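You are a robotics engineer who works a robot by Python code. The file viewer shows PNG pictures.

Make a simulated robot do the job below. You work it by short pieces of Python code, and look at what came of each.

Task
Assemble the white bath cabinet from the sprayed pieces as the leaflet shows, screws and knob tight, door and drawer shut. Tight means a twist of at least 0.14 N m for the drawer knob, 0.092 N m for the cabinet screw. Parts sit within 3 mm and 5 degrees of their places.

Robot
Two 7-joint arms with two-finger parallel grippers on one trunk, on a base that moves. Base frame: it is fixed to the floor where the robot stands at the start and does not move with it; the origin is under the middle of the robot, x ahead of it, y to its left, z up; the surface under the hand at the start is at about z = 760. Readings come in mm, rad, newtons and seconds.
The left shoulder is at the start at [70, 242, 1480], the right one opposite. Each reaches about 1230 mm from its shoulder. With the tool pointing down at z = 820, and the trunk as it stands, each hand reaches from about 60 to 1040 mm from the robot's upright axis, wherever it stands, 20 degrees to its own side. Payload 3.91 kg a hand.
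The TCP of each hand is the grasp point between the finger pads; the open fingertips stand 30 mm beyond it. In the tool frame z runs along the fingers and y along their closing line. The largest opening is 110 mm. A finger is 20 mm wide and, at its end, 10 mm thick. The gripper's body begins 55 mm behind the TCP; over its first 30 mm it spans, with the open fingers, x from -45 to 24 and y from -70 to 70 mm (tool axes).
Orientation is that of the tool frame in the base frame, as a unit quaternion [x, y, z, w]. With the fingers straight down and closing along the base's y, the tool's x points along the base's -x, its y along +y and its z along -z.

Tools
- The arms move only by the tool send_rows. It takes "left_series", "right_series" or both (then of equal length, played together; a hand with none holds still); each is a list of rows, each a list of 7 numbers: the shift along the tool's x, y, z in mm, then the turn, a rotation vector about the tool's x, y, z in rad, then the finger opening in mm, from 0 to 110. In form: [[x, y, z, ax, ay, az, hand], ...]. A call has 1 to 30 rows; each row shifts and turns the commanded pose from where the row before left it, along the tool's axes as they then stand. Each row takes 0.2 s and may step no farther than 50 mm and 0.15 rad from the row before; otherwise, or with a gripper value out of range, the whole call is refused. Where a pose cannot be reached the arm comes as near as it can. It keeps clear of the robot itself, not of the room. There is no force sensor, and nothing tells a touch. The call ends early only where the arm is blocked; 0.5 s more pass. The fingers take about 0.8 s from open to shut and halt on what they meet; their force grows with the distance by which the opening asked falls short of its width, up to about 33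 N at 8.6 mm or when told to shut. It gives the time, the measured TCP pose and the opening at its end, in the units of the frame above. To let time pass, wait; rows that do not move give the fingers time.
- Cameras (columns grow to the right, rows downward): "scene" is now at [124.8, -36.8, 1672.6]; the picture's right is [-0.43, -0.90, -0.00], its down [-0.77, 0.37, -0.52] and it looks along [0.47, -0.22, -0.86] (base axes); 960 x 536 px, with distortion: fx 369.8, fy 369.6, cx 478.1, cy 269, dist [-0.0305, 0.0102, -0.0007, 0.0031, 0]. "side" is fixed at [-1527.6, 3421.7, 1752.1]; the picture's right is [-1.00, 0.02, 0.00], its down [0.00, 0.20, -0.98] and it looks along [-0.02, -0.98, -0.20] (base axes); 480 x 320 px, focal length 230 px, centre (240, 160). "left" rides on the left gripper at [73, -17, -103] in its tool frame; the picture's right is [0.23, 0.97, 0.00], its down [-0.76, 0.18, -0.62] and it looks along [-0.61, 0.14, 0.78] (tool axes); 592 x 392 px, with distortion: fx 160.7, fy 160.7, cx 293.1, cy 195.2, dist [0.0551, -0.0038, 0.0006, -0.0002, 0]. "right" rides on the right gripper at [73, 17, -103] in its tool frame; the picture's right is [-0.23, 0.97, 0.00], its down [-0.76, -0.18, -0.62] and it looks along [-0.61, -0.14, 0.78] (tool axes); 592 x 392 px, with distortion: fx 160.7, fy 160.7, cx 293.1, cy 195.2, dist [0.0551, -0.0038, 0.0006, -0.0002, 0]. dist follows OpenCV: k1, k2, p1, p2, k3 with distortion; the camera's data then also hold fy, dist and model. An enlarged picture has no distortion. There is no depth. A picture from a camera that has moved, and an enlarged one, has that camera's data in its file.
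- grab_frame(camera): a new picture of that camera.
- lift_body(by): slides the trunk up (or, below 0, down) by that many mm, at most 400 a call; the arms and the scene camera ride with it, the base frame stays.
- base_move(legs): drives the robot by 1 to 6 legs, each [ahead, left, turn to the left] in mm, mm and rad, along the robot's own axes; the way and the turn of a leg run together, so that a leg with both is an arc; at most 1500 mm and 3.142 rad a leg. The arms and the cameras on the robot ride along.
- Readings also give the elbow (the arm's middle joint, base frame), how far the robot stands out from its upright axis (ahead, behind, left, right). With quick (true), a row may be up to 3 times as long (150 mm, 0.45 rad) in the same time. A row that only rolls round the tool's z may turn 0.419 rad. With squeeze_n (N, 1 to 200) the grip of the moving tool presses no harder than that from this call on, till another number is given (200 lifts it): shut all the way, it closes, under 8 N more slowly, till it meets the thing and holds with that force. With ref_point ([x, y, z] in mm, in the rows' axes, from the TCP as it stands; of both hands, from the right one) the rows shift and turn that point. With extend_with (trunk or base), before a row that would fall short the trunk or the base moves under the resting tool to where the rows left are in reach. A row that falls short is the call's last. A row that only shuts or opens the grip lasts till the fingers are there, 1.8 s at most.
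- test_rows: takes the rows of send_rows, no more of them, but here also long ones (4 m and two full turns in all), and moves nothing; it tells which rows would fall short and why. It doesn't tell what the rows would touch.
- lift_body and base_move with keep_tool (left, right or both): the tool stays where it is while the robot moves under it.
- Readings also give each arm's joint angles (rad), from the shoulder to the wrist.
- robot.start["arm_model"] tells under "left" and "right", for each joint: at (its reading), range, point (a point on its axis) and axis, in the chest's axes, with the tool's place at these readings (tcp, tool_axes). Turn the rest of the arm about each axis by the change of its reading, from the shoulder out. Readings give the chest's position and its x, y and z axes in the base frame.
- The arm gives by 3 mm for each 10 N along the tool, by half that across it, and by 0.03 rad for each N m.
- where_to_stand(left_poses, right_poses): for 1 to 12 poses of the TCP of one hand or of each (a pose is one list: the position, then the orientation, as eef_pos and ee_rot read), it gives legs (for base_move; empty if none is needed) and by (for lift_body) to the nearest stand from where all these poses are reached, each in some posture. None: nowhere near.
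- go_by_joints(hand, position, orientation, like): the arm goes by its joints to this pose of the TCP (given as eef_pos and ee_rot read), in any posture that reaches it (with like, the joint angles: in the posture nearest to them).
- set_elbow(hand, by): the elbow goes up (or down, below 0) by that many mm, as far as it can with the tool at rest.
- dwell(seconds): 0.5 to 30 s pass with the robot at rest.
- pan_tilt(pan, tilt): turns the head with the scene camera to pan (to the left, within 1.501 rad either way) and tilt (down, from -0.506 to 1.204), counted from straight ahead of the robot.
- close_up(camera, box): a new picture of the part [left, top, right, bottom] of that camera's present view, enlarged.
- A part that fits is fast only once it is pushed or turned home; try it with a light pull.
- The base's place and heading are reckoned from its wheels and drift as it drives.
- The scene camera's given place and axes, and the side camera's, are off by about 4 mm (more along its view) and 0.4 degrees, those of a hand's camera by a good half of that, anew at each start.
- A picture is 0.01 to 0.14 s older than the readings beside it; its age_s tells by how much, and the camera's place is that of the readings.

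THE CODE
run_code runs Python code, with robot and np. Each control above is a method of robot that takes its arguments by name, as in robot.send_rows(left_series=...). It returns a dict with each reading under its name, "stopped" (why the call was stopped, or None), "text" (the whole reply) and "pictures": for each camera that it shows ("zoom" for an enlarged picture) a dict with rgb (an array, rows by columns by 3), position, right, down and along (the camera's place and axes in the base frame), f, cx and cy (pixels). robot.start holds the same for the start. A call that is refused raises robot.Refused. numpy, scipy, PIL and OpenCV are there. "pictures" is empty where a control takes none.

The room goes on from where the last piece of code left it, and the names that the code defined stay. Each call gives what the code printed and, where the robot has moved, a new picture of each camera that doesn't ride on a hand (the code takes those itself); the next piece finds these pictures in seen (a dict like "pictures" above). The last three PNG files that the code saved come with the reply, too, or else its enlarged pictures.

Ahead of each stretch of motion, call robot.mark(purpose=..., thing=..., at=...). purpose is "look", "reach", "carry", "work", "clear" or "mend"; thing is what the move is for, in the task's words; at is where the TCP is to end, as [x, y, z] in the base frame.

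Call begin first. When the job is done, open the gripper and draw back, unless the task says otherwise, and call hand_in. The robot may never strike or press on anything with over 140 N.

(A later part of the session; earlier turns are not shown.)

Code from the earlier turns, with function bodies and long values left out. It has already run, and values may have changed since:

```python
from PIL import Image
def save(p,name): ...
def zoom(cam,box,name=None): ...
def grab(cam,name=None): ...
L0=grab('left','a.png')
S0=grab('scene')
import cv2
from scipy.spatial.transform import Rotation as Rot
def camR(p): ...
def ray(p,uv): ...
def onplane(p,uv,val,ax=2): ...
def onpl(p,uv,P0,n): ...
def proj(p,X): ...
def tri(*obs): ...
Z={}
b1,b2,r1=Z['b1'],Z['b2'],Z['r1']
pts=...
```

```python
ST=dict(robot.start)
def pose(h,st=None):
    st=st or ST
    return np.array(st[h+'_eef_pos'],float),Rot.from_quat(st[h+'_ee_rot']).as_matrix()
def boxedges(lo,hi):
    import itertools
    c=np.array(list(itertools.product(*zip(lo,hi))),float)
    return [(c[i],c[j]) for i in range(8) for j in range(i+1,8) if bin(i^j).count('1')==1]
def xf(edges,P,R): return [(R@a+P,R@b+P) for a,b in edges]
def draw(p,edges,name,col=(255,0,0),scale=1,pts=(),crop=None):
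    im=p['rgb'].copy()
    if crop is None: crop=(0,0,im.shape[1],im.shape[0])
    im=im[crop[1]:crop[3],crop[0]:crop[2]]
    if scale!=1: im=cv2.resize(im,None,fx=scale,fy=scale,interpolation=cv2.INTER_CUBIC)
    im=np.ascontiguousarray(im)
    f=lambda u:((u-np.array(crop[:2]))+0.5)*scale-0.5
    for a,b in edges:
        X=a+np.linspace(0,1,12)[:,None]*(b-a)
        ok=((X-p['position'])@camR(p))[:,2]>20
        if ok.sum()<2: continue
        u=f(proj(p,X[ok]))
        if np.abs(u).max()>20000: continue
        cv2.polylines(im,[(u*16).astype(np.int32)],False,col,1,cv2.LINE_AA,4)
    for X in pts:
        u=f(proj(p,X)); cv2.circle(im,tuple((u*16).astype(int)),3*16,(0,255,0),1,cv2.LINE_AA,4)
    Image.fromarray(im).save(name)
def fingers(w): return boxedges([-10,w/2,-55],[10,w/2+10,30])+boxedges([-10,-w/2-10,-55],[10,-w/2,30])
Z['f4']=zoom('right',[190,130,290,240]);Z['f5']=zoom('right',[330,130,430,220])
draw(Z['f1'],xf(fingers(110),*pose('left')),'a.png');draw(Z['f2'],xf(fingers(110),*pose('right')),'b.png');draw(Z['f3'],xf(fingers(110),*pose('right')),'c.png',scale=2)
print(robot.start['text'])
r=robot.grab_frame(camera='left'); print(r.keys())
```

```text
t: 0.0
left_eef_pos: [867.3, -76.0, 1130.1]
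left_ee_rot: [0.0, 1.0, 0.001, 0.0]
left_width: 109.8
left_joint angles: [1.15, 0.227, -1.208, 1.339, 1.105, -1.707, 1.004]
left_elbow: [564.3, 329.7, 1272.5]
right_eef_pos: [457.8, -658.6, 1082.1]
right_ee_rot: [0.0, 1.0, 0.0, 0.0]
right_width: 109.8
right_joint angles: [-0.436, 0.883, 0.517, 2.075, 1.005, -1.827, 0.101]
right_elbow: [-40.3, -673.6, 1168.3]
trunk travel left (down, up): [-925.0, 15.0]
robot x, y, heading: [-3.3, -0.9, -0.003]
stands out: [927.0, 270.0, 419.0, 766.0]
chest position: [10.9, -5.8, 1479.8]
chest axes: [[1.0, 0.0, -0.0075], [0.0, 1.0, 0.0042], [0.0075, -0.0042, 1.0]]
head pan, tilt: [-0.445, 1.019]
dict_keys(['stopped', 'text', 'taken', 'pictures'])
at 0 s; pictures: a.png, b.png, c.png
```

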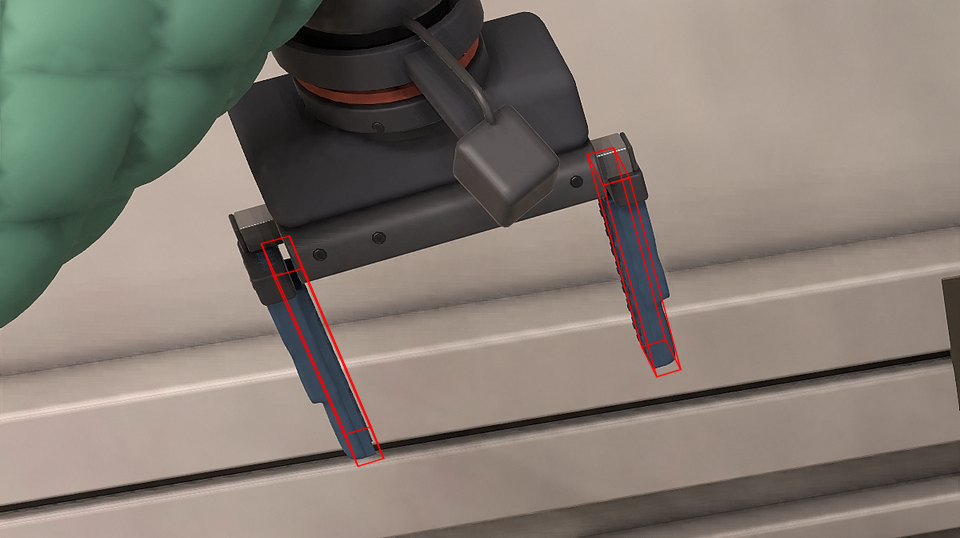

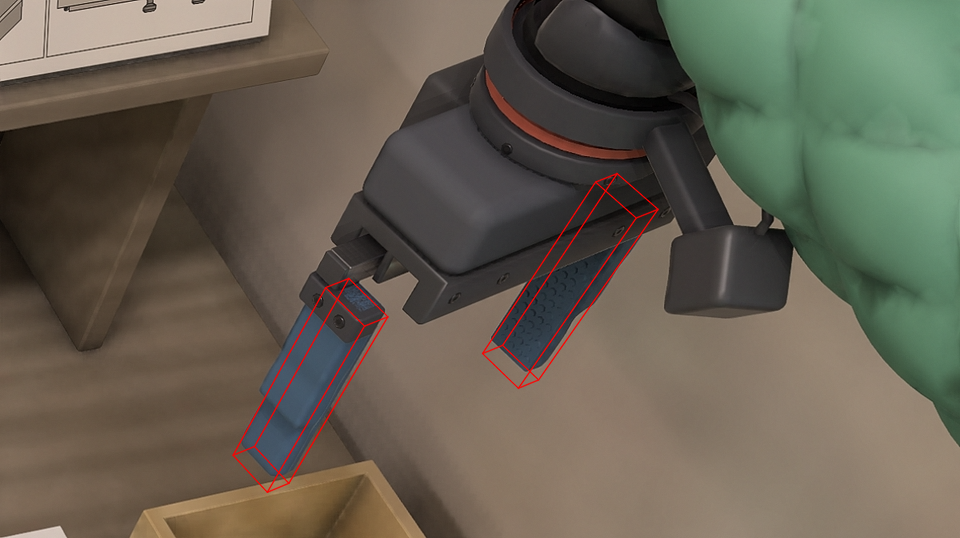

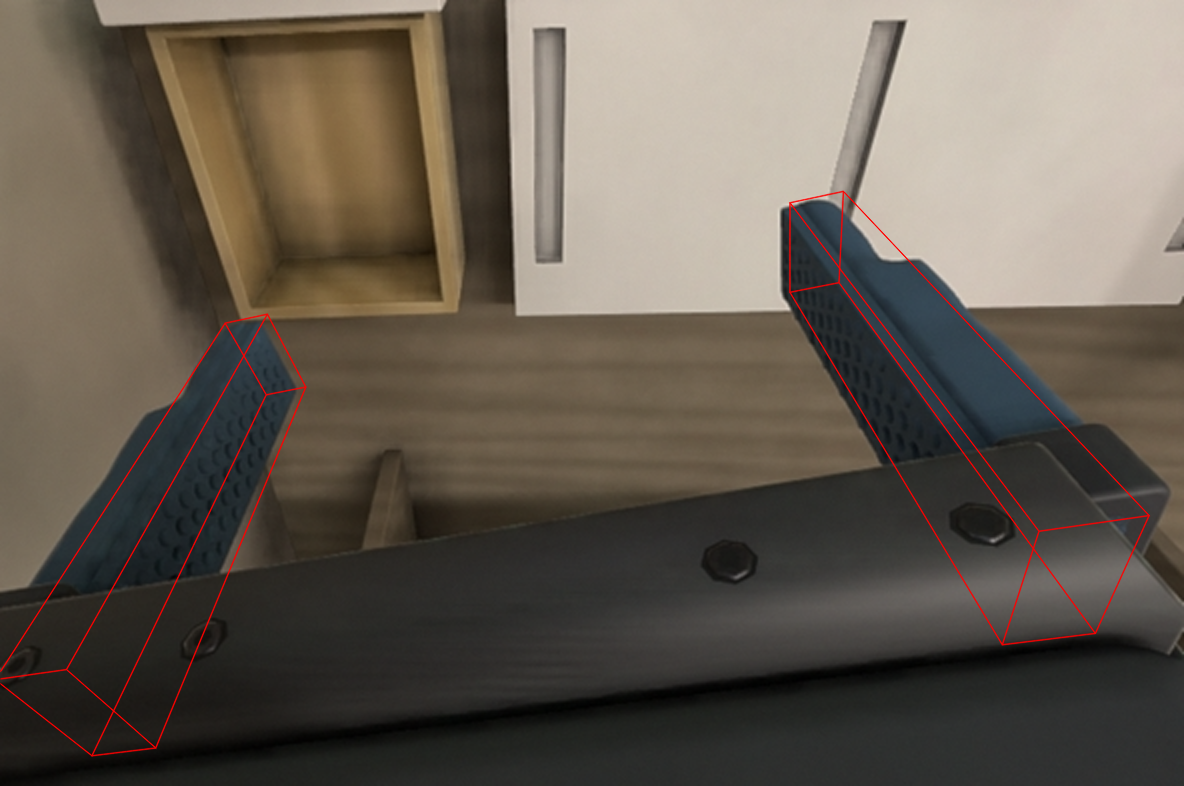

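```python
TH=np.radians(-12.0)
def Rz(a): return Rot.from_rotvec([0,0,a]).as_matrix()
def Rx(a): return Rot.from_rotvec([a,0,0]).as_matrix()
def Ry(a): return Rot.from_rotvec([0,a,0]).as_matrix()
RT=Rz(TH)
def T(X): return np.array(X,float)@RT   # base -> table
def B(U): return np.array(U,float)@RT.T  # table -> base
s1,s2,s3,s4,s5=[Z[k] for k in ('s1','s2','s3','s4','s5')]
def vert(p,uv,P0):
    # point on ray nearest to vertical line through P0
    o,d=ray(p,uv); t=((P0[:2]-o[:2])@d[:2])/(d[:2]@d[:2]); X=o+t*d
    return X,np.linalg.norm(X[:2]-P0[:2])
print('base',[T(onplane(*pts[k][0],812)) for k in pts])
print('rack corner',T(onplane(s2,(818,308),760)),T(onplane(s2,(817,293),772)),T(onplane(s2,(745,9),772)))
for nm,p,bl,br,q,tl,tr,zb in [('Lside',s2,(279,415),(313,408),s2,(147,195),(187,187),780),('div',s2,(396,369),(429,362),s2,(289,141),(328,134),780),('Rside',s2,(516,363),(549,356),s2,(435,134),(473,126),780),('shelf',s2,(630,324),(661,318),s2,(591,157),(626,150),772),('door',s2,(750,327),(781,320),s2,(722,113),(759,105),772),('back',s3,(730,374),(745,371),s3,(572,197),(587,193),772),('top',s3,(593,461),(637,451),s3,(433,326),(484,315),772),('frame',s3,(459,492),(499,483),s3,(119,261),(172,250),772)]:
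    a=onplane(p,bl,zb);b=onplane(p,br,zb)
    print(nm,T(a),T(b),T(vert(q,tl,a)[0]),T(vert(q,tr,b)[0]),round(vert(q,tl,a)[1],1))
```

```text
base [array([ 729.98, -157.38,  812.  ]), array([ 559.69, -158.3 ,  812.  ]), array([ 732.62, -559.75,  812.  ]), array([ 562.09, -560.33,  812.  ]), array([ 696.18, -170.1 ,  812.  ]), array([ 574.29, -185.7 ,  812.  ]), array([ 576.99, -548.27,  812.  ]), array([ 698.58, -532.64,  812.  ]), array([ 575.75, -371.55,  812.  ])]
rack corner [570.08 -82.49 760.  ] [571.82 -82.75 772.  ] [732.69 -82.16 772.  ]
Lside [565.05 160.82 780.  ] [564.88 145.95 780.  ] [565.03 160.88 979.77] [564.69 146.48 980.23] 0.1
div [575.04 108.14 780.  ] [575.    93.43 780.  ] [574.93 108.57 981.02] [574.77  94.42 980.71] 0.4
Rside [565.44  55.81 780.  ] [565.37  40.98 780.  ] [565.37  56.21 981.01] [565.23  42.15 981.45] 0.4
shelf [576.42   3.2  772.  ] [576.09 -11.03 772.  ] [576.42   3.21 923.9 ] [576.09 -10.77 924.31] 0.0
door [562.19 -49.46 772.  ] [562.32 -63.87 772.  ] [562.23 -49.04 960.11] [562.38 -63.43 960.17] 0.4
back [472.28 208.61 772.  ] [472.1 202.3 772. ] [472.21 208.72 971.56] [471.62 203.06 973.34] 0.1
top [448.35 266.82 772.  ] [448.29 248.78 772.  ] [448.65 266.48 943.15] [448.22 248.87 943.88] 0.5
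frame [448.31 321.24 772.  ] [448.22 305.08 772.  ] [ 448.08  321.47 1043.88] [ 447.68  305.63 1044.45] 0.3
at 0 s; pictures: none, as the robot has not moved
```

```python
TH=np.radians(-11.8);RT=Rz(TH)
def tp(p,uv,z): return T(onplane(p,uv,z))
def tv(p,uv,v): return T(onpl(p,uv,B([0,v,0]),RT[:,1]))
def tu(p,uv,u): return T(onpl(p,uv,B([u,0,0]),RT[:,0]))
print('base',[T(onplane(*pts[k][0],812)) for k in pts])
print('Lside',[tp(s1,q,980.5) for q in [(146,523),(187,515),(116,159),(153,153),(143,177),(145,191)]],[tp(s1,q,988) for q in [(137,474),(178,469),(118,220),(156,213),(145,329)]])
print('div',[tp(s1,q,980.5) for q in [(289,469),(329,461),(250,153),(288,147)]],[tp(s1,q,988) for q in [(281,422),(321,416),(251,174),(289,168)]])
print('Rside',[tp(s1,q,980.5) for q in [(435,461),(473,454),(378,109),(414,103),(394,130),(396,143)]],[tp(s1,q,988) for q in [(426,418),(466,411),(386,168),(423,162),(422,274)]])
print('shelf',[tp(s1,q,924) for q in [(590,486),(626,479),(530,187),(564,182)]])
print('door',[tp(s1,q,960) for q in [(722,442),(759,435),(631,67),(665,61)]])
print('back',[tp(s4,q,972) for q in [(595,177),(608,175)]],[tp(s3,q,972) for q in [(572,197),(587,193)]])
print('top',[tp(s4,q,943) for q in [(482,207),(523,200)]],[tp(s3,q,943) for q in [(433,326),(484,315)]])
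print('frame',[tp(s4,q,1044) for q in [(241,66),(281,60),(303,60)]],[tp(s3,q,1044) for q in [(119,261),(172,250),(203,250)]])
print('grooves',[tu(s2,q,575) for q in [(370,251),(377,268)]],[tu(s2,q,565) for q in [(486,249),(493,266)]])
print('riser',[tp(S0,q,760) for q in [(458,211),(616,181),(600,158)]], 'wall',tp(S0,(722,298),760),tp(S0,(634,155),760))
print('riser top',[tp(S0,q,z) for z in (900,950,1000) for q in [(456,167),(653,131),(441,117)]])
o=onplane(S0,(458,211),760); print(T(vert(S0,(455,170),o)[0]))
print('leaflet', T(onplane(S0,(493,156),960)),T(onplane(S0,(646,130),960)))
print('table back',tp(S0,(240,215),760),tp(S0,(440,183),760))
print('screws',[tp(Z['b2'],q,790) for q in [(736,522),(825,501),(935,472)]])
print('drawer',[tp(Z['b2'],q,845) for q in [(621,301),(636,325),(923,257),(906,233),(473,62),(702,12)]],[tp(Z['b2'],q,760) for q in [(567,422),(835,357),(553,399)]])
```

```text
base [array([ 729.42, -159.92,  812.  ]), array([ 559.13, -160.26,  812.  ]), array([ 730.66, -562.3 ,  812.  ]), array([ 560.14, -562.29,  812.  ]), array([ 695.58, -172.53,  812.  ]), array([ 573.64, -187.7 ,  812.  ]), array([ 575.07, -550.28,  812.  ]), array([ 696.72, -535.08,  812.  ]), array([ 574.45, -373.56,  812.  ])]
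Lside [array([565.58, 159.05, 980.5 ]), array([565.41, 144.41, 980.5 ]), array([737.09, 159.5 , 980.5 ]), array([736.65, 144.89, 980.5 ]), array([725.32, 149.6 , 980.5 ]), array([718.04, 149.3 , 980.5 ])] [array([582.16, 159.02, 988.  ]), array([580.75, 144.44, 988.  ]), array([699.83, 158.72, 988.  ]), array([699.75, 144.12, 988.  ]), array([645.56, 151.95, 988.  ])]
div [array([576.02, 106.61, 980.5 ]), array([575.95,  92.  , 980.5 ]), array([727.4 , 107.09, 980.5 ]), array([726.85,  91.97, 980.5 ])] [array([591.99, 106.19, 988.  ]), array([591.1 ,  91.65, 988.  ]), array([710.25, 106.39, 988.  ]), array([709.69,  91.53, 988.  ])]
Rside [array([566.7 ,  54.18, 980.5 ]), array([566.36,  40.2 , 980.5 ]), array([737.88,  54.47, 980.5 ]), array([737.53,  39.85, 980.5 ]), array([725.44,  49.51, 980.5 ]), array([718.57,  49.56, 980.5 ])] [array([581.05,  54.24, 988.  ]), array([580.57,  39.53, 988.  ]), array([700.57,  54.31, 988.  ]), array([700.09,  39.72, 988.  ]), array([646.05,  47.2 , 988.  ])]
shelf [array([576.42,   1.59, 924.  ]), array([576.19, -12.78, 924.  ]), array([728.93,   1.55, 924.  ]), array([728.13, -13.08, 924.  ])]
door [array([562.07, -51.  , 960.  ]), array([561.78, -65.31, 960.  ]), array([753.27, -50.55, 960.  ]), array([753.11, -65.17, 960.  ])]
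back [array([830.33, 207.69, 972.  ]), array([830.16, 202.23, 972.  ])] [array([472.72, 206.93, 972.  ]), array([472.98, 201.82, 972.  ])]
top [array([853.33, 265.89, 943.  ]), array([853.18, 248.19, 943.  ])] [array([449.64, 264.97, 943.  ]), array([449.47, 247.61, 943.  ])]
frame [array([ 851.65,  320.62, 1044.  ]), array([ 851.27,  305.25, 1044.  ]), array([ 849.17,  296.7 , 1044.  ])] [array([ 449.14,  319.84, 1044.  ]), array([ 448.97,  304.29, 1044.  ]), array([ 446.71,  295.07, 1044.  ])]
grooves [array([575.  ,  95.53, 889.45]), array([575.  ,  95.71, 874.52])] [array([565.  ,  50.08, 889.1 ]), array([565.  ,  49.61, 873.88])]
riser [array([ 889.44, -129.6 ,  760.  ]), array([ 890.93, -674.38,  760.  ]), array([1007.06, -666.75,  760.  ])] wall [ 412.65 -773.17  760.  ] [ 993.01 -790.91  760.  ]
riser top [array([ 937.64, -140.44,  900.  ]), array([ 947.45, -779.78,  900.  ]), array([1174.86, -139.98,  900.  ]), array([ 885.35, -132.03,  950.  ]), array([ 894.53, -730.  ,  950.  ]), array([1107.22, -131.6 ,  950.  ]), array([ 833.06, -123.62, 1000.  ]), array([ 841.61, -680.21, 1000.  ]), array([1039.58, -123.22, 1000.  ])]
[ 889.48 -129.32  935.69]
leaflet [ 892.21 -238.54  960.  ] [ 892.77 -702.08  960.  ]
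table back [1043.53  556.67  760.  ] [1022.98  -96.18  760.  ]
screws [array([ 467.29, -623.15,  790.  ]), array([ 467.5 , -668.19,  790.  ]), array([ 469.22, -725.43,  790.  ])]
drawer [array([ 562.02, -590.67,  845.  ]), array([ 548.48, -591.12,  845.  ]), array([ 551.3 , -737.02,  845.  ]), array([ 565.34, -736.68,  845.  ]), array([ 707.47, -586.51,  845.  ]), array([ 710.03, -710.48,  845.  ])] [array([ 548.07, -591.71,  760.  ]), array([ 550.92, -737.11,  760.  ]), array([ 561.67, -591.05,  760.  ])]
at 0 s; pictures: none, as the robot has not moved
```

```python
Z['w1']=zoom('side',[60,170,240,290],'a.png');Z['w2']=zoom('right',[100,0,300,130],'b.png');Z['w3']=zoom('scene',[590,0,830,135],'c.png')
```

```text
at 0 s; pictures: a.png, b.png, c.png
```

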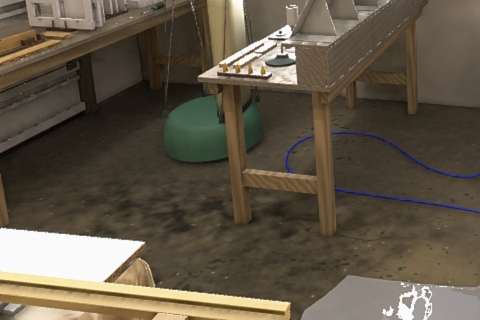

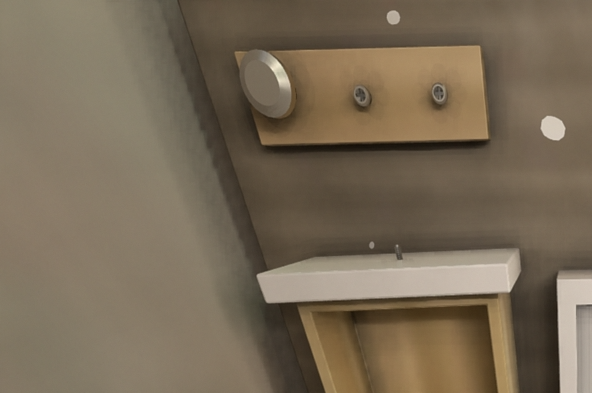

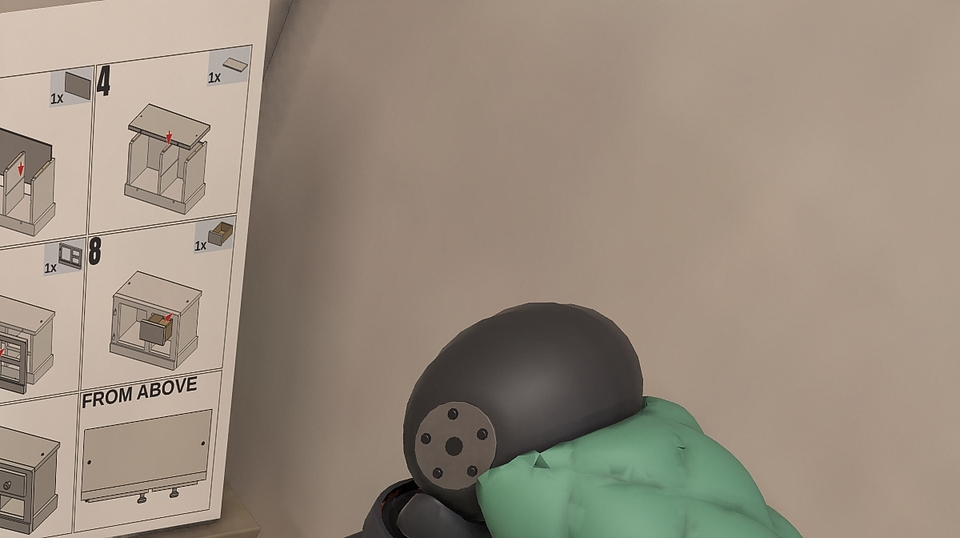

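```python
w1=Z['w1']
print([tp(w1,q,0) for q in [(479,107),(422,101),(140,86),(100,104),(0,152)]])
Sd=grab('side');print([tp(Sd,q,0) for q in [(300,218),(250,212)]])
print('corner',[tu(Z['w3'],q,u) for q in [(266,72),(293,0)] for u in (1200,1250,1300,1400)])
w2=Z['w2']
print([ (T(tri((b2,a),(w2,b))[0]),tri((b2,a),(w2,b))[1]) for a,b in [((736,522),(438,92)),((825,501),(360,95)),((936,471),(260,80)),((636,325),(519,267)),((923,257),(257,274))]])
print('table end',tp(w2,(178,0),760),tp(w2,(313,392),760))
AM=robot.start['arm_model']
CH=[np.array(ST['chest position']),np.array(ST['chest axes']).T]
def fk(h,q,ch=None,full=False):
    ch=ch or CH; m=AM[h]; R=np.eye(3);t=np.zeros(3);P=[];A=[]
    for i in range(7):
        a=np.array(m['axis'][i]);a/=np.linalg.norm(a);p=np.array(m['point'][i])
        P.append(R@p+t);A.append(R@a)
        Ri=Rot.from_rotvec(a*(q[i]-m['at'][i])).as_matrix()
        t=R@(p-Ri@p)+t;R=R@Ri
    X=ch[1]@(R@np.array(m['tcp'])+t)+ch[0]; Rt=ch[1]@R@np.array(m['tool_axes']).T
    if full: return X,Rt,np.array(P)@ch[1].T+ch[0],np.array(A)@ch[1].T
    return X,Rt
for h in ('left','right'):
    X,R,P,A=fk(h,ST[h+'_joint angles'],full=True);print(X,ST[h+'_eef_pos']);print(R);print(P)
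```

```text
[array([-1459.42,  -815.03,     0.  ]), array([-1047.99,  -839.72,     0.  ]), array([1091.2 , -713.82,    0.  ]), array([1129.79, -376.  ,    0.  ]), array([1172.26,  323.54,    0.  ])]
[array([-2521.97,  -691.98,     0.  ]), array([-1657.1 ,  -771.05,     0.  ])]
corner [array([1200.  , -827.41, 1113.5 ]), array([1250.  , -865.57, 1087.38]), array([1300.  , -903.73, 1061.26]), array([1400.  , -980.06, 1009.03]), array([1200.  , -827.46, 1162.22]), array([1250.  , -865.62, 1138.38]), array([1300.  , -903.79, 1114.53]), array([1400.  , -980.12, 1066.85])]
[(array([ 467.58, -623.38,  789.49]), [0.2, 0.2]), (array([ 467.7 , -667.67,  790.13]), [0.5, 0.5]), (array([ 463.07, -713.64,  806.27]), [0.6, 0.6]), (array([ 542.93, -579.69,  859.71]), [2.2, 2.2]), (array([ 544.7 , -724.55,  858.51]), [0.6, 0.6])]
table end [ 424.44 -767.39  760.  ] [ 640.25 -764.53  760.  ]
[ 859.24  -70.49 1137.66] [867.3, -76.0, 1130.1]
[[-1. -0.  0.]
 [-0.  1. -0.]
 [-0. -0. -1.]]
[[  69.9   156.3  1480.54]
 [  69.9   242.9  1480.6 ]
 [ 214.16  279.41 1415.95]
 [ 563.38  330.7  1274.14]
 [ 677.63  213.25 1280.09]
 [ 858.35  -70.13 1327.69]
 [ 858.55  -70.26 1272.68]]
[ 449.3  -653.83 1089.06] [457.8, -658.6, 1082.1]
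[[-1.    0.    0.01]
 [ 0.    1.   -0.  ]
 [-0.01 -0.   -1.  ]]
[[  69.91 -155.51 1480.53]
 [  69.92 -242.11 1480.57]
 [  26.35 -367.45 1387.2 ]
 [ -39.85 -671.59 1168.55]
 [ 121.92 -686.62 1190.91]
 [ 447.98 -653.16 1278.99]
 [ 448.41 -653.32 1223.98]]
at 0 s; pictures: none, as the robot has not moved
```

```python
R0=np.diag([-1.,1,-1])
rad=np.radians
def logR(R): return Rot.from_matrix(R).as_rotvec()
def expR(w): return Rot.from_rotvec(w).as_matrix()
def tpose(h,st=None):
    P,R=pose(h,st); return T(P),RT.T@R
CMD={h:[*tpose(h),110.] for h in ('left','right')}
def lerp(a,b,t): return (a[0]+(b[0]-a[0])*t, a[1]@expR(logR(a[1].T@b[1])*t), a[2]+(b[2]-a[2])*t)
def dist(a,b,L=320): return float(np.hypot(np.linalg.norm(b[0]-a[0]),L*np.linalg.norm(logR(a[1].T@b[1]))))
def W(p=None,R=None,w=None,r=60,v=47): return dict(p=p,R=R,w=w,r=r,v=v)
def path(h,wps,n=None,acc=16,start=None):
    K=[tuple(start or CMD[h])];V=[];Rr=[0]
    for q in wps:
        K.append((np.array(q['p'],float) if q['p'] is not None else K[-1][0], q['R'] if q['R'] is not None else K[-1][1], float(q['w']) if q['w'] is not None else K[-1][2]));V.append(q['v']);Rr.append(q['r'])
    N=len(K)-1;Ls=[max(dist(K[i],K[i+1]),1e-3) for i in range(N)];Rr[-1]=0
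    fa=[min(Rr[i]/Ls[i],1.0) for i in range(N)];fb=[min(Rr[i+1]/Ls[i],1.0) for i in range(N)]
    for i in range(N):
        s=fa[i]+fb[i]
        if s>1: fa[i]/=s;fb[i]/=s
    S=[K[0]];VV=[]
    for i in range(N):
        a=lerp(K[i],K[i+1],fa[i]);b=lerp(K[i],K[i+1],1-fb[i])
        if dist(a,b)>1e-4 or N==1:
            m=max(6,int(dist(a,b)/4))
            for k in range(1,m+1): S.append(lerp(a,b,k/m));VV.append(V[i])
        if i<N-1 and Rr[i+1]>0:
            c=lerp(K[i+1],K[i+2],fa[i+1]);m=20
            for k in range(1,m+1):
                t=k/m;S.append(lerp(lerp(b,K[i+1],t),lerp(K[i+1],c,t),t));VV.append(V[i]+(V[i+1]-V[i])*t)
    ds=np.array([max(dist(S[i],S[i+1]),1e-4) for i in range(len(S)-1)])
    v=np.array([0]+[min(VV[i],VV[min(i+1,len(VV)-1)]) for i in range(len(VV))],float);v[-1]=0
    for i in range(len(ds)): v[i+1]=min(v[i+1],np.sqrt(v[i]**2+2*acc*ds[i]))
    for i in range(len(ds)-1,-1,-1): v[i]=min(v[i],np.sqrt(v[i+1]**2+2*acc*ds[i]))
    tt=np.r_[0,np.cumsum(2*ds/(v[:-1]+v[1:]))]
    n=max(n or 0,int(np.ceil(tt[-1])));out=[]
    for k in range(1,n+1):
        t=tt[-1]*k/n;i=min(np.searchsorted(tt,t,side='right')-1,len(ds)-1)
        out.append(lerp(S[i],S[i+1],min(1,(t-tt[i])/(tt[i+1]-tt[i]))))
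    return out
def torows(h,ps,start=None):
    a=start or CMD[h];rows=[]
    for b in ps:
        rows.append([float(x) for x in (*(a[1].T@(b[0]-a[0])),*logR(a[1].T@b[1]),np.clip(b[2],0,110))]);a=b
    return rows
def ikstep(h,q,U,R,it=12):
    q=np.array(q,float);lo,hi=np.array(AM[h]['range']).T
    for _ in range(it):
        X,Rt,P,A=fk(h,q,full=True)
        e=np.r_[(B(U)-np.array([8,-5,-7.])-X)/300,logR(RT@R@Rt.T)]
        if np.linalg.norm(e)<1e-3:break
        J=np.vstack([np.cross(A,X-P).T/300,A.T])
        fr=np.ones(7,bool)
        for _ in range(3):
            Jf=J*fr;dq=Jf.T@np.linalg.solve(Jf@Jf.T+1e-3*np.eye(6),e)
            bad=((q+dq<lo)&(dq<0)|(q+dq>hi)&(dq>0))&fr
            if not bad.any():break
            fr&=~bad
        q=np.clip(q+dq*min(1,0.4/max(abs(dq).max(),1e-9)),lo,hi)
    return q,np.linalg.norm(e)
def sim(h,ps,q=None,every=4,pr=True):
    q=np.array(ST[h+'_joint angles'] if q is None else q)
    for i,b in enumerate(ps):
        q,e=ikstep(h,q,b[0],b[1])
        if pr and (i%every==every-1 or i==len(ps)-1 or e>0.01):
            P=fk(h,q,full=True)[2];print(i,b[0].round(),q.round(2),'elb',T(P[3]).round(),'wr',T(P[5]).round(),'ERR %.2f'%e if e>0.01 else '')
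    return q
def test(**kw):
    r=robot.test_rows(**{h+'_series':torows(h,ps[:30]) for h,ps in kw.items()});print(r['text'])
LOG=[]
def report(hs=('left','right')):
    for h in hs:
        U,R=tpose(h);print(h,'at',U.round(1),'err',(U-CMD[h][0]).round(1),'rot err mrad',(1000*logR(R@CMD[h][1].T)).round(0),'w',ST[h+'_width'],'q',ST[h+'_joint angles'],'elb',T(ST[h+'_elbow']).round())
def go(extra=None,quiet=False,**kw):
    global ST
    n=max(len(v) for v in kw.values())
    kw={h:list(v)+[v[-1]]*(n-len(v)) for h,v in kw.items()}
    for k in range(0,n,30):
        r=robot.send_rows(**{h+'_series':torows(h,ps[k:k+30]) for h,ps in kw.items()},**(extra or {}))
        ST={**ST,**{a:b for a,b in r.items() if a!='pictures'}};LOG.append(ST)
        for h,ps in kw.items(): CMD[h]=list(ps[k:k+30][-1])
        if r['stopped']: print('STOPPED',r['stopped'],r['text']);break
    if not quiet: print('t',ST['t'],'rows',n);report(kw.keys())
    return r
def mark(purpose,thing,U): robot.mark(purpose=purpose,thing=thing,at=[round(float(x),1) for x in B(U)])
def grip(h,w,sq=None,**k): return go(extra={'squeeze_n':sq} if sq else None,**{h:[(CMD[h][0],CMD[h][1],w)]},**k)
ps=path('left',[W([700,152,1110],R0,45,r=80),W([651,152,1050],R0,38)])
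print(len(ps));sim('left',ps);test(left=ps)
```

```text
9
3 [ 771.  131. 1119.] [ 1.08  0.37 -1.22  1.62  1.12 -1.74  1.01] elb [ 437.  508. 1250.] wr [ 763.  134. 1316.] 
7 [ 656.  152. 1056.] [ 0.96  0.52 -1.27  1.88  1.06 -1.69  1.04] elb [ 367.  568. 1211.] wr [ 647.  155. 1253.] 
8 [ 651.  152. 1050.] [ 0.95  0.52 -1.28  1.88  1.06 -1.69  1.04] elb [ 364.  569. 1208.] wr [ 642.  155. 1247.] 
every row is in reach
at 0 s; pictures: scene, side
```

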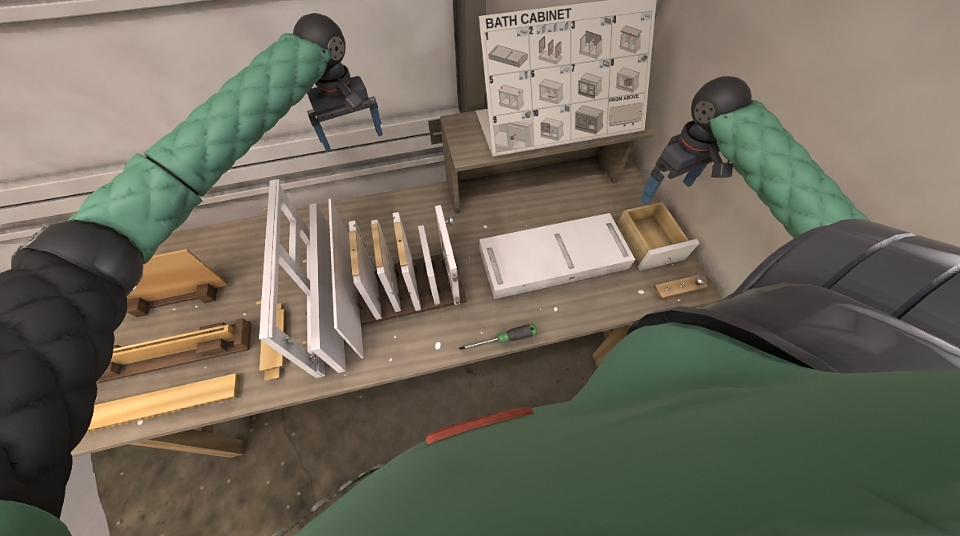

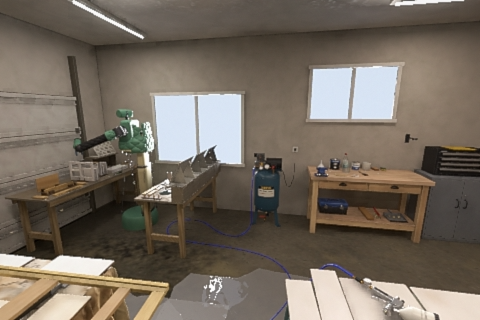

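```python
SHOT=[0]
def tag(p,cam):
    p['cam']=cam;p['shot']=len(LOG);p['tool']={h:tpose(h) for h in ('left','right')};p['w']={h:ST[h+'_width'] for h in ('left','right')};return p
for k,p in Z.items():
    d=np.linalg.norm(p['position']-np.array([S0['position'],L0['position'],R0p['position'] if 'R0p' in globals() else [384.8,-641.5,1185.1],Sd['position']]),axis=1)
    tag(p,['scene','left','right','side'][int(d.argmin())])
def zoom(cam,box,name=None):
    r=robot.close_up(camera=cam,box=[int(round(x)) for x in box]); p=tag(r['pictures']['zoom'],cam)
    if name: save(p,name)
    return p
FULL={}
def grab(cam,name=None):
    r=robot.grab_frame(camera=cam); p=tag(r['pictures'][cam],cam);FULL[cam]=p
    if name: save(p,name)
    return p
def zat(cam,U,mag=6,name=None):
    p=FULL.get(cam)
    if p is None or p['shot']!=len(LOG): p=grab(cam)
    H,Wd=p['rgb'].shape[:2];c=proj(p,B(U));w=Wd/mag/2;hh=H/mag/2
    c=np.clip(c,[w,hh],[Wd-w,H-hh])
    return zoom(cam,[c[0]-w,c[1]-hh,c[0]+w,c[1]+hh],name)
PICS=[Z[k] for k in ('b1','b2','s1','s2','s3','s4','s5','r1','r2','l1','w2')]
for U in ([640,-520,812],[640,-380,812],[640,-200,812],[470,-660,780]): PICS.append(zat('right',U,3.5))
for U in ([740,150,900],[850,230,900],[850,310,1000]): PICS.append(zat('left',U,3.5))
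Z['f6']=zoom('left',[160,130,260,230]);Z['f7']=zoom('left',[330,150,430,240]);Z['f8']=zoom('left',[120,170,290,270]);Z['f9']=zoom('left',[310,200,470,300]);Z['f10']=zoom('right',[130,200,290,300]);Z['f11']=zoom('right',[300,170,470,270])
mark('reach','left side panel',[651,152,1050])
r=go(left=ps)
grab('left','a.png');zat('left',[650,152,980],2.5,'b.png');zat('scene',[650,152,1000],5,'c.png')
```

```text
t 2.9 rows 9
left at [ 649.2  154.9 1053.1] err [-1.8  2.9  3.1] rot err mrad [-4. -0.  2.] w 38.5 q [0.951, 0.529, -1.274, 1.888, 1.052, -1.677, 1.044] elb [ 362.  569. 1206.]
at 3 s; pictures: scene, side, a.png, b.png, c.png
```

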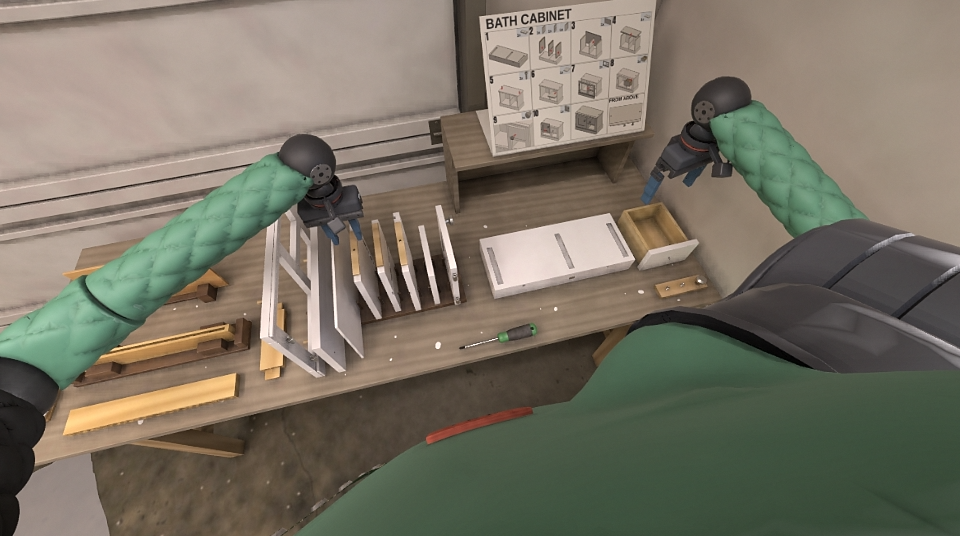

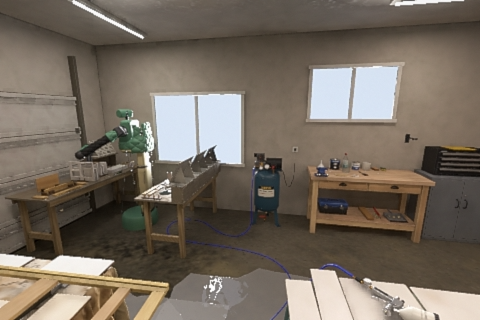

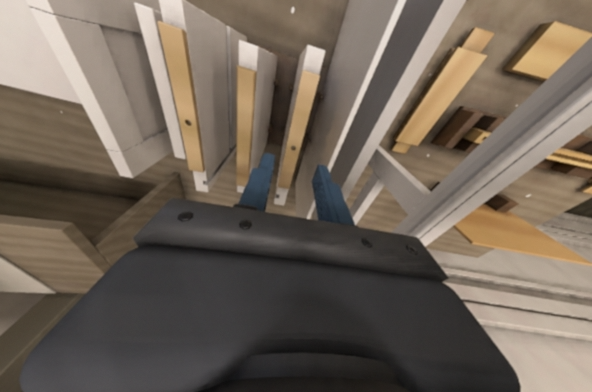

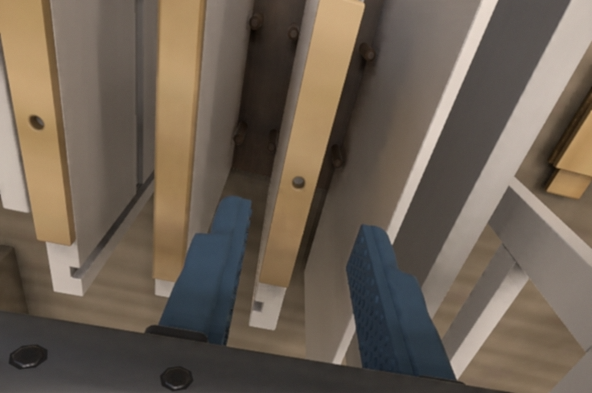

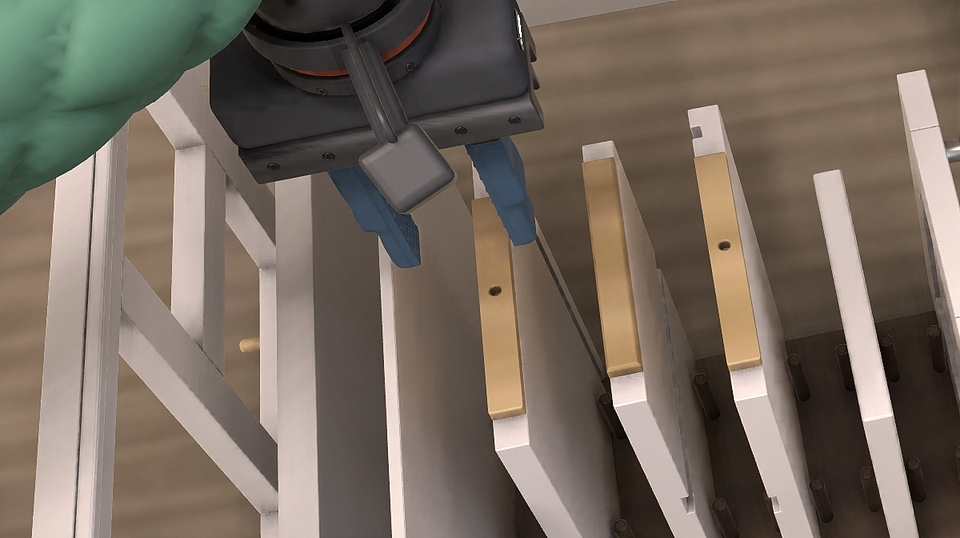

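```python
print(r['text'])
for p in (Z['l1'],FULL['left']):
    U,R=p['tool']['left'];print((T(p['position'])-U)@R, (R.T@RT.T@camR(p)).round(4).tolist())
grab('right');grab('scene')
for p in (Z['r1'],FULL['right']):
    U,R=p['tool']['right'];print(U,(T(p['position'])-U)@R, (R.T@RT.T@camR(p)).round(4).tolist())
print(FULL['scene']['position'],FULL['scene']['along'],S0['position'],S0['along'])
P1=[zat('left',U,3) for U in ([600,152,980],[720,152,980],[600,60,980],[720,40,980],[650,-50,950],[650,260,960])]
P1+=[zat('scene',U,6) for U in ([650,152,1020],[600,60,900],[640,-250,812],[640,-480,812])]
P1+=[zat('right',U,3.5) for U in ([640,-520,812],[640,-380,812],[640,-200,812])]
def montage(ims,name,cols=2):
    H=max(i.shape[0] for i in ims);Wd=max(i.shape[1] for i in ims);rows=-(-len(ims)//cols)
    M=np.zeros((rows*H,cols*Wd,3),np.uint8)
    for k,i in enumerate(ims): M[k//cols*H:k//cols*H+i.shape[0],k%cols*Wd:k%cols*Wd+i.shape[1]]=i
    Image.fromarray(M).save(name)
montage([p['rgb'] for p in P1[:6]],'a.png');montage([Z[k]['rgb'] for k in ('f4','f5','f6','f7')],'b.png');montage([Z[k]['rgb'] for k in ('f8','f9','f10','f11')],'c.png')
```

```text
t: 2.9
left_eef_pos: [667.2, 18.9, 1053.1]
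left_ee_rot: [0.102, 0.995, -0.002, 0.0]
left_width: 38.5
left_joint angles: [0.951, 0.529, -1.274, 1.888, 1.052, -1.677, 1.044]
left_elbow: [470.9, 482.4, 1205.9]
right_eef_pos: [457.3, -658.9, 1082.3]
right_ee_rot: [0.0, 1.0, 0.001, 0.0]
right_width: 109.8
right_joint angles: [-0.435, 0.885, 0.515, 2.068, 1.007, -1.826, 0.099]
right_elbow: [-39.7, -671.3, 1169.2]
left joints allow a turn about the tool's z of: [4.189, -2.269]
trunk travel left (down, up): [-925.0, 15.0]
robot x, y, heading: [-3.3, -0.9, -0.003]
stands out: [722.0, 270.0, 567.0, 765.0]
chest position: [9.8, -4.5, 1479.1]
chest axes: [[1.0, 0.0001, -0.0063], [0.0, 1.0, 0.0031], [0.0063, -0.0031, 1.0]]
head pan, tilt: [-0.445, 1.019]
[  73.3   -17.19 -103.93] [[0.2273, -0.7622, -0.6062], [0.9738, 0.1773, 0.1423], [-0.001, -0.6227, 0.7825]]
[  74.73  -19.07 -103.56] [[0.226, -0.7612, -0.6079], [0.9741, 0.1762, 0.1415], [-0.0006, -0.6242, 0.7813]]
[ 582.81 -551.06 1082.1 ] [  73.    17.1 -103. ] [[-0.226, -0.7631, -0.6055], [0.9741, -0.1763, -0.1413], [0.0011, -0.6218, 0.7832]]
[ 582.38 -551.46 1082.3 ] [  73.     17.31 -103.07] [[-0.226, -0.7637, -0.6047], [0.9741, -0.1756, -0.1423], [0.0025, -0.6212, 0.7836]]
[ 122.9  -35.  1673. ] [ 0.47 -0.22 -0.86] [ 124.8  -36.8 1672.6] [ 0.47 -0.22 -0.86]
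at 3 s; pictures: a.png, b.png, c.png
```

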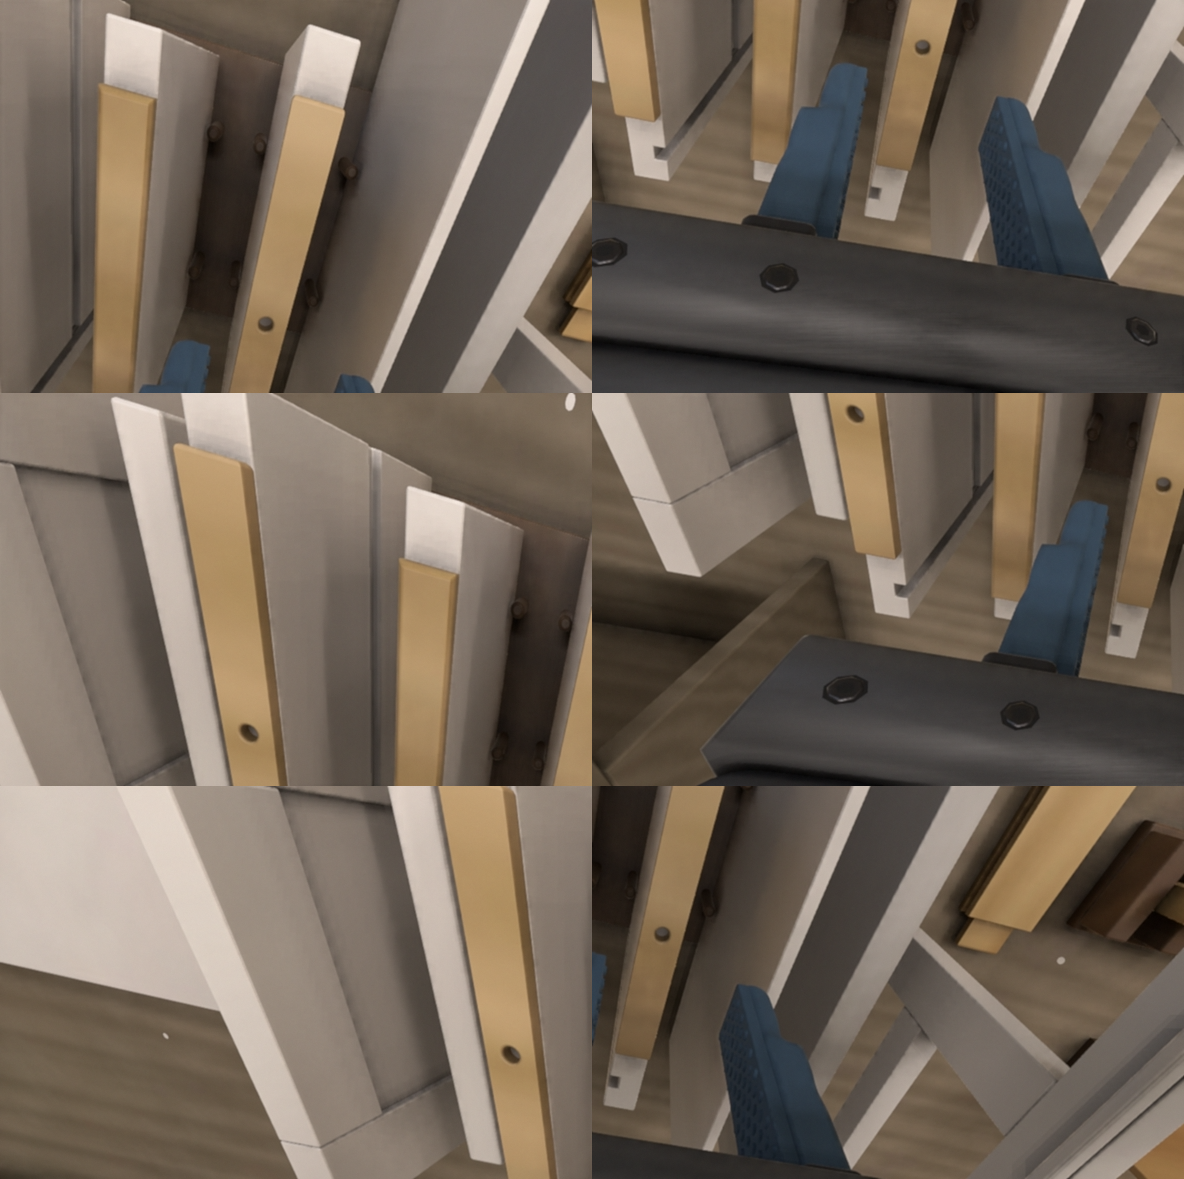

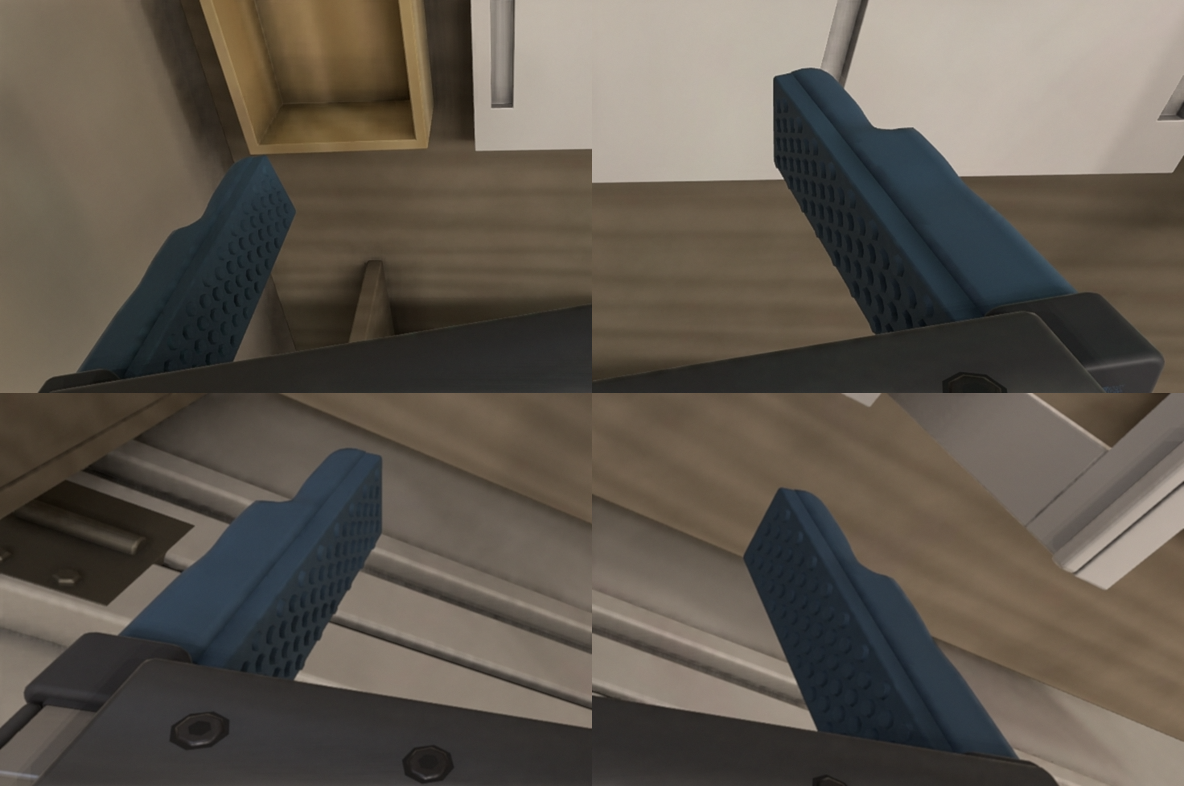

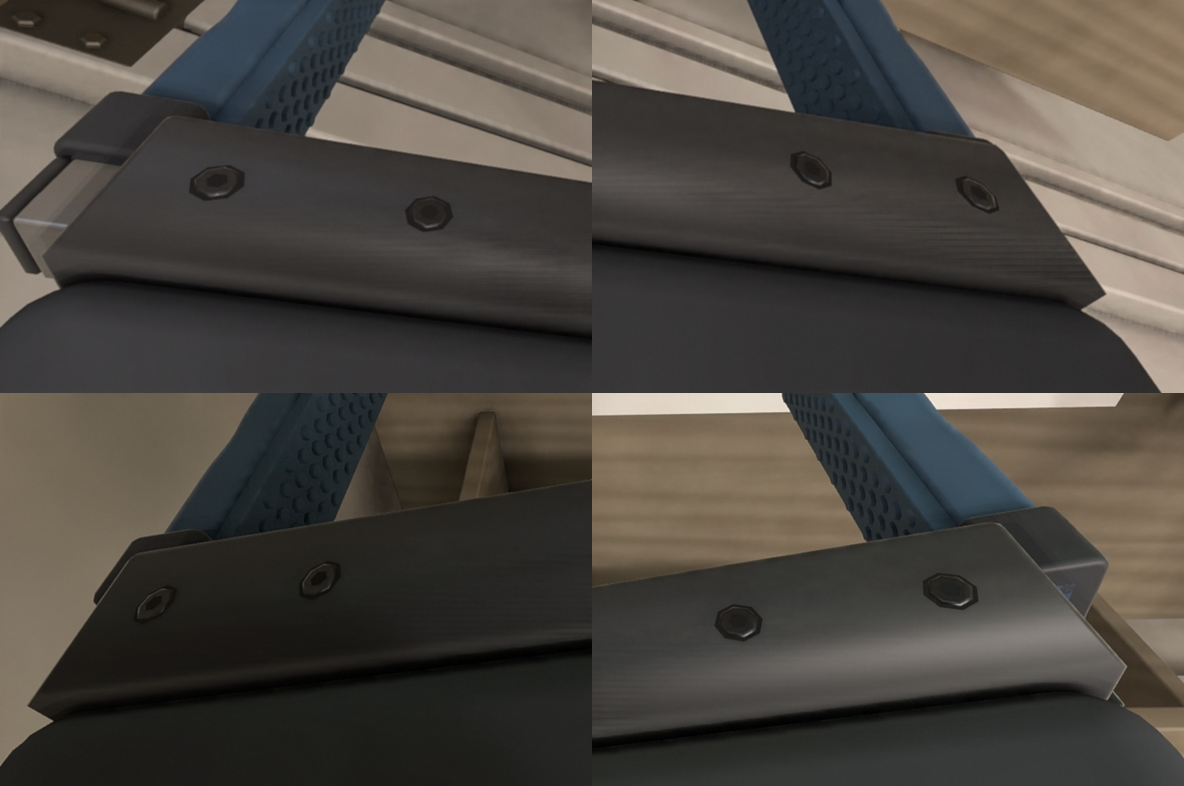

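```python
r=robot.test_rows(left_series=[[0,0,0,0,0,0,38]]);print(r.keys())
p=grab('left');print(T(p['position']),p['along'].round(4).tolist())
r=robot.dwell(seconds=0.5);print(r['text'])
p=robot.grab_frame(camera='left')['pictures']['left'];U,R=tpose('left',r);print(U,T(p['position']),(T(p['position'])-U)@R,p['along'].round(4).tolist())
p=robot.grab_frame(camera='scene')['pictures']['scene'];print(p['position'],p['along'].round(4).tolist(),FULL['scene']['along'].round(4).tolist(),S0['along'].round(4).tolist())
```

```text
dict_keys(['stopped', 'text', 'every row is in reach', 'pictures'])
[ 574.5   136.16 1156.7 ] [0.6236, 0.0121, -0.7816]
t: 3.4
left_eef_pos: [667.2, 18.6, 1053.1]
left_ee_rot: [0.102, 0.995, -0.002, 0.0]
left_width: 38.5
left_joint angles: [0.951, 0.529, -1.274, 1.888, 1.052, -1.679, 1.044]
left_elbow: [471.2, 484.2, 1207.8]
right_eef_pos: [457.3, -658.9, 1082.2]
right_ee_rot: [0.0, 1.0, 0.001, 0.0]
right_width: 109.8
right_joint angles: [-0.435, 0.885, 0.515, 2.068, 1.007, -1.826, 0.099]
right_elbow: [-39.7, -671.3, 1169.2]
trunk travel left (down, up): [-925.0, 15.0]
robot x, y, heading: [-3.3, -0.9, -0.003]
stands out: [722.0, 270.0, 567.0, 765.0]
chest position: [9.9, -4.5, 1479.0]
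chest axes: [[1.0, 0.0, -0.0063], [0.0, 1.0, 0.0031], [0.0063, -0.0031, 1.0]]
head pan, tilt: [-0.445, 1.019]
[ 649.3   154.65 1053.1 ] [ 574.66  135.89 1156.7 ] [  74.63  -19.05 -103.56] [0.6235, 0.0119, -0.7817]
[ 123.  -35. 1673.] [0.4672, -0.2231, -0.8556] [0.4672, -0.2231, -0.8555] [0.4662, -0.2222, -0.8563]
at 3 s; pictures: scene, side
```

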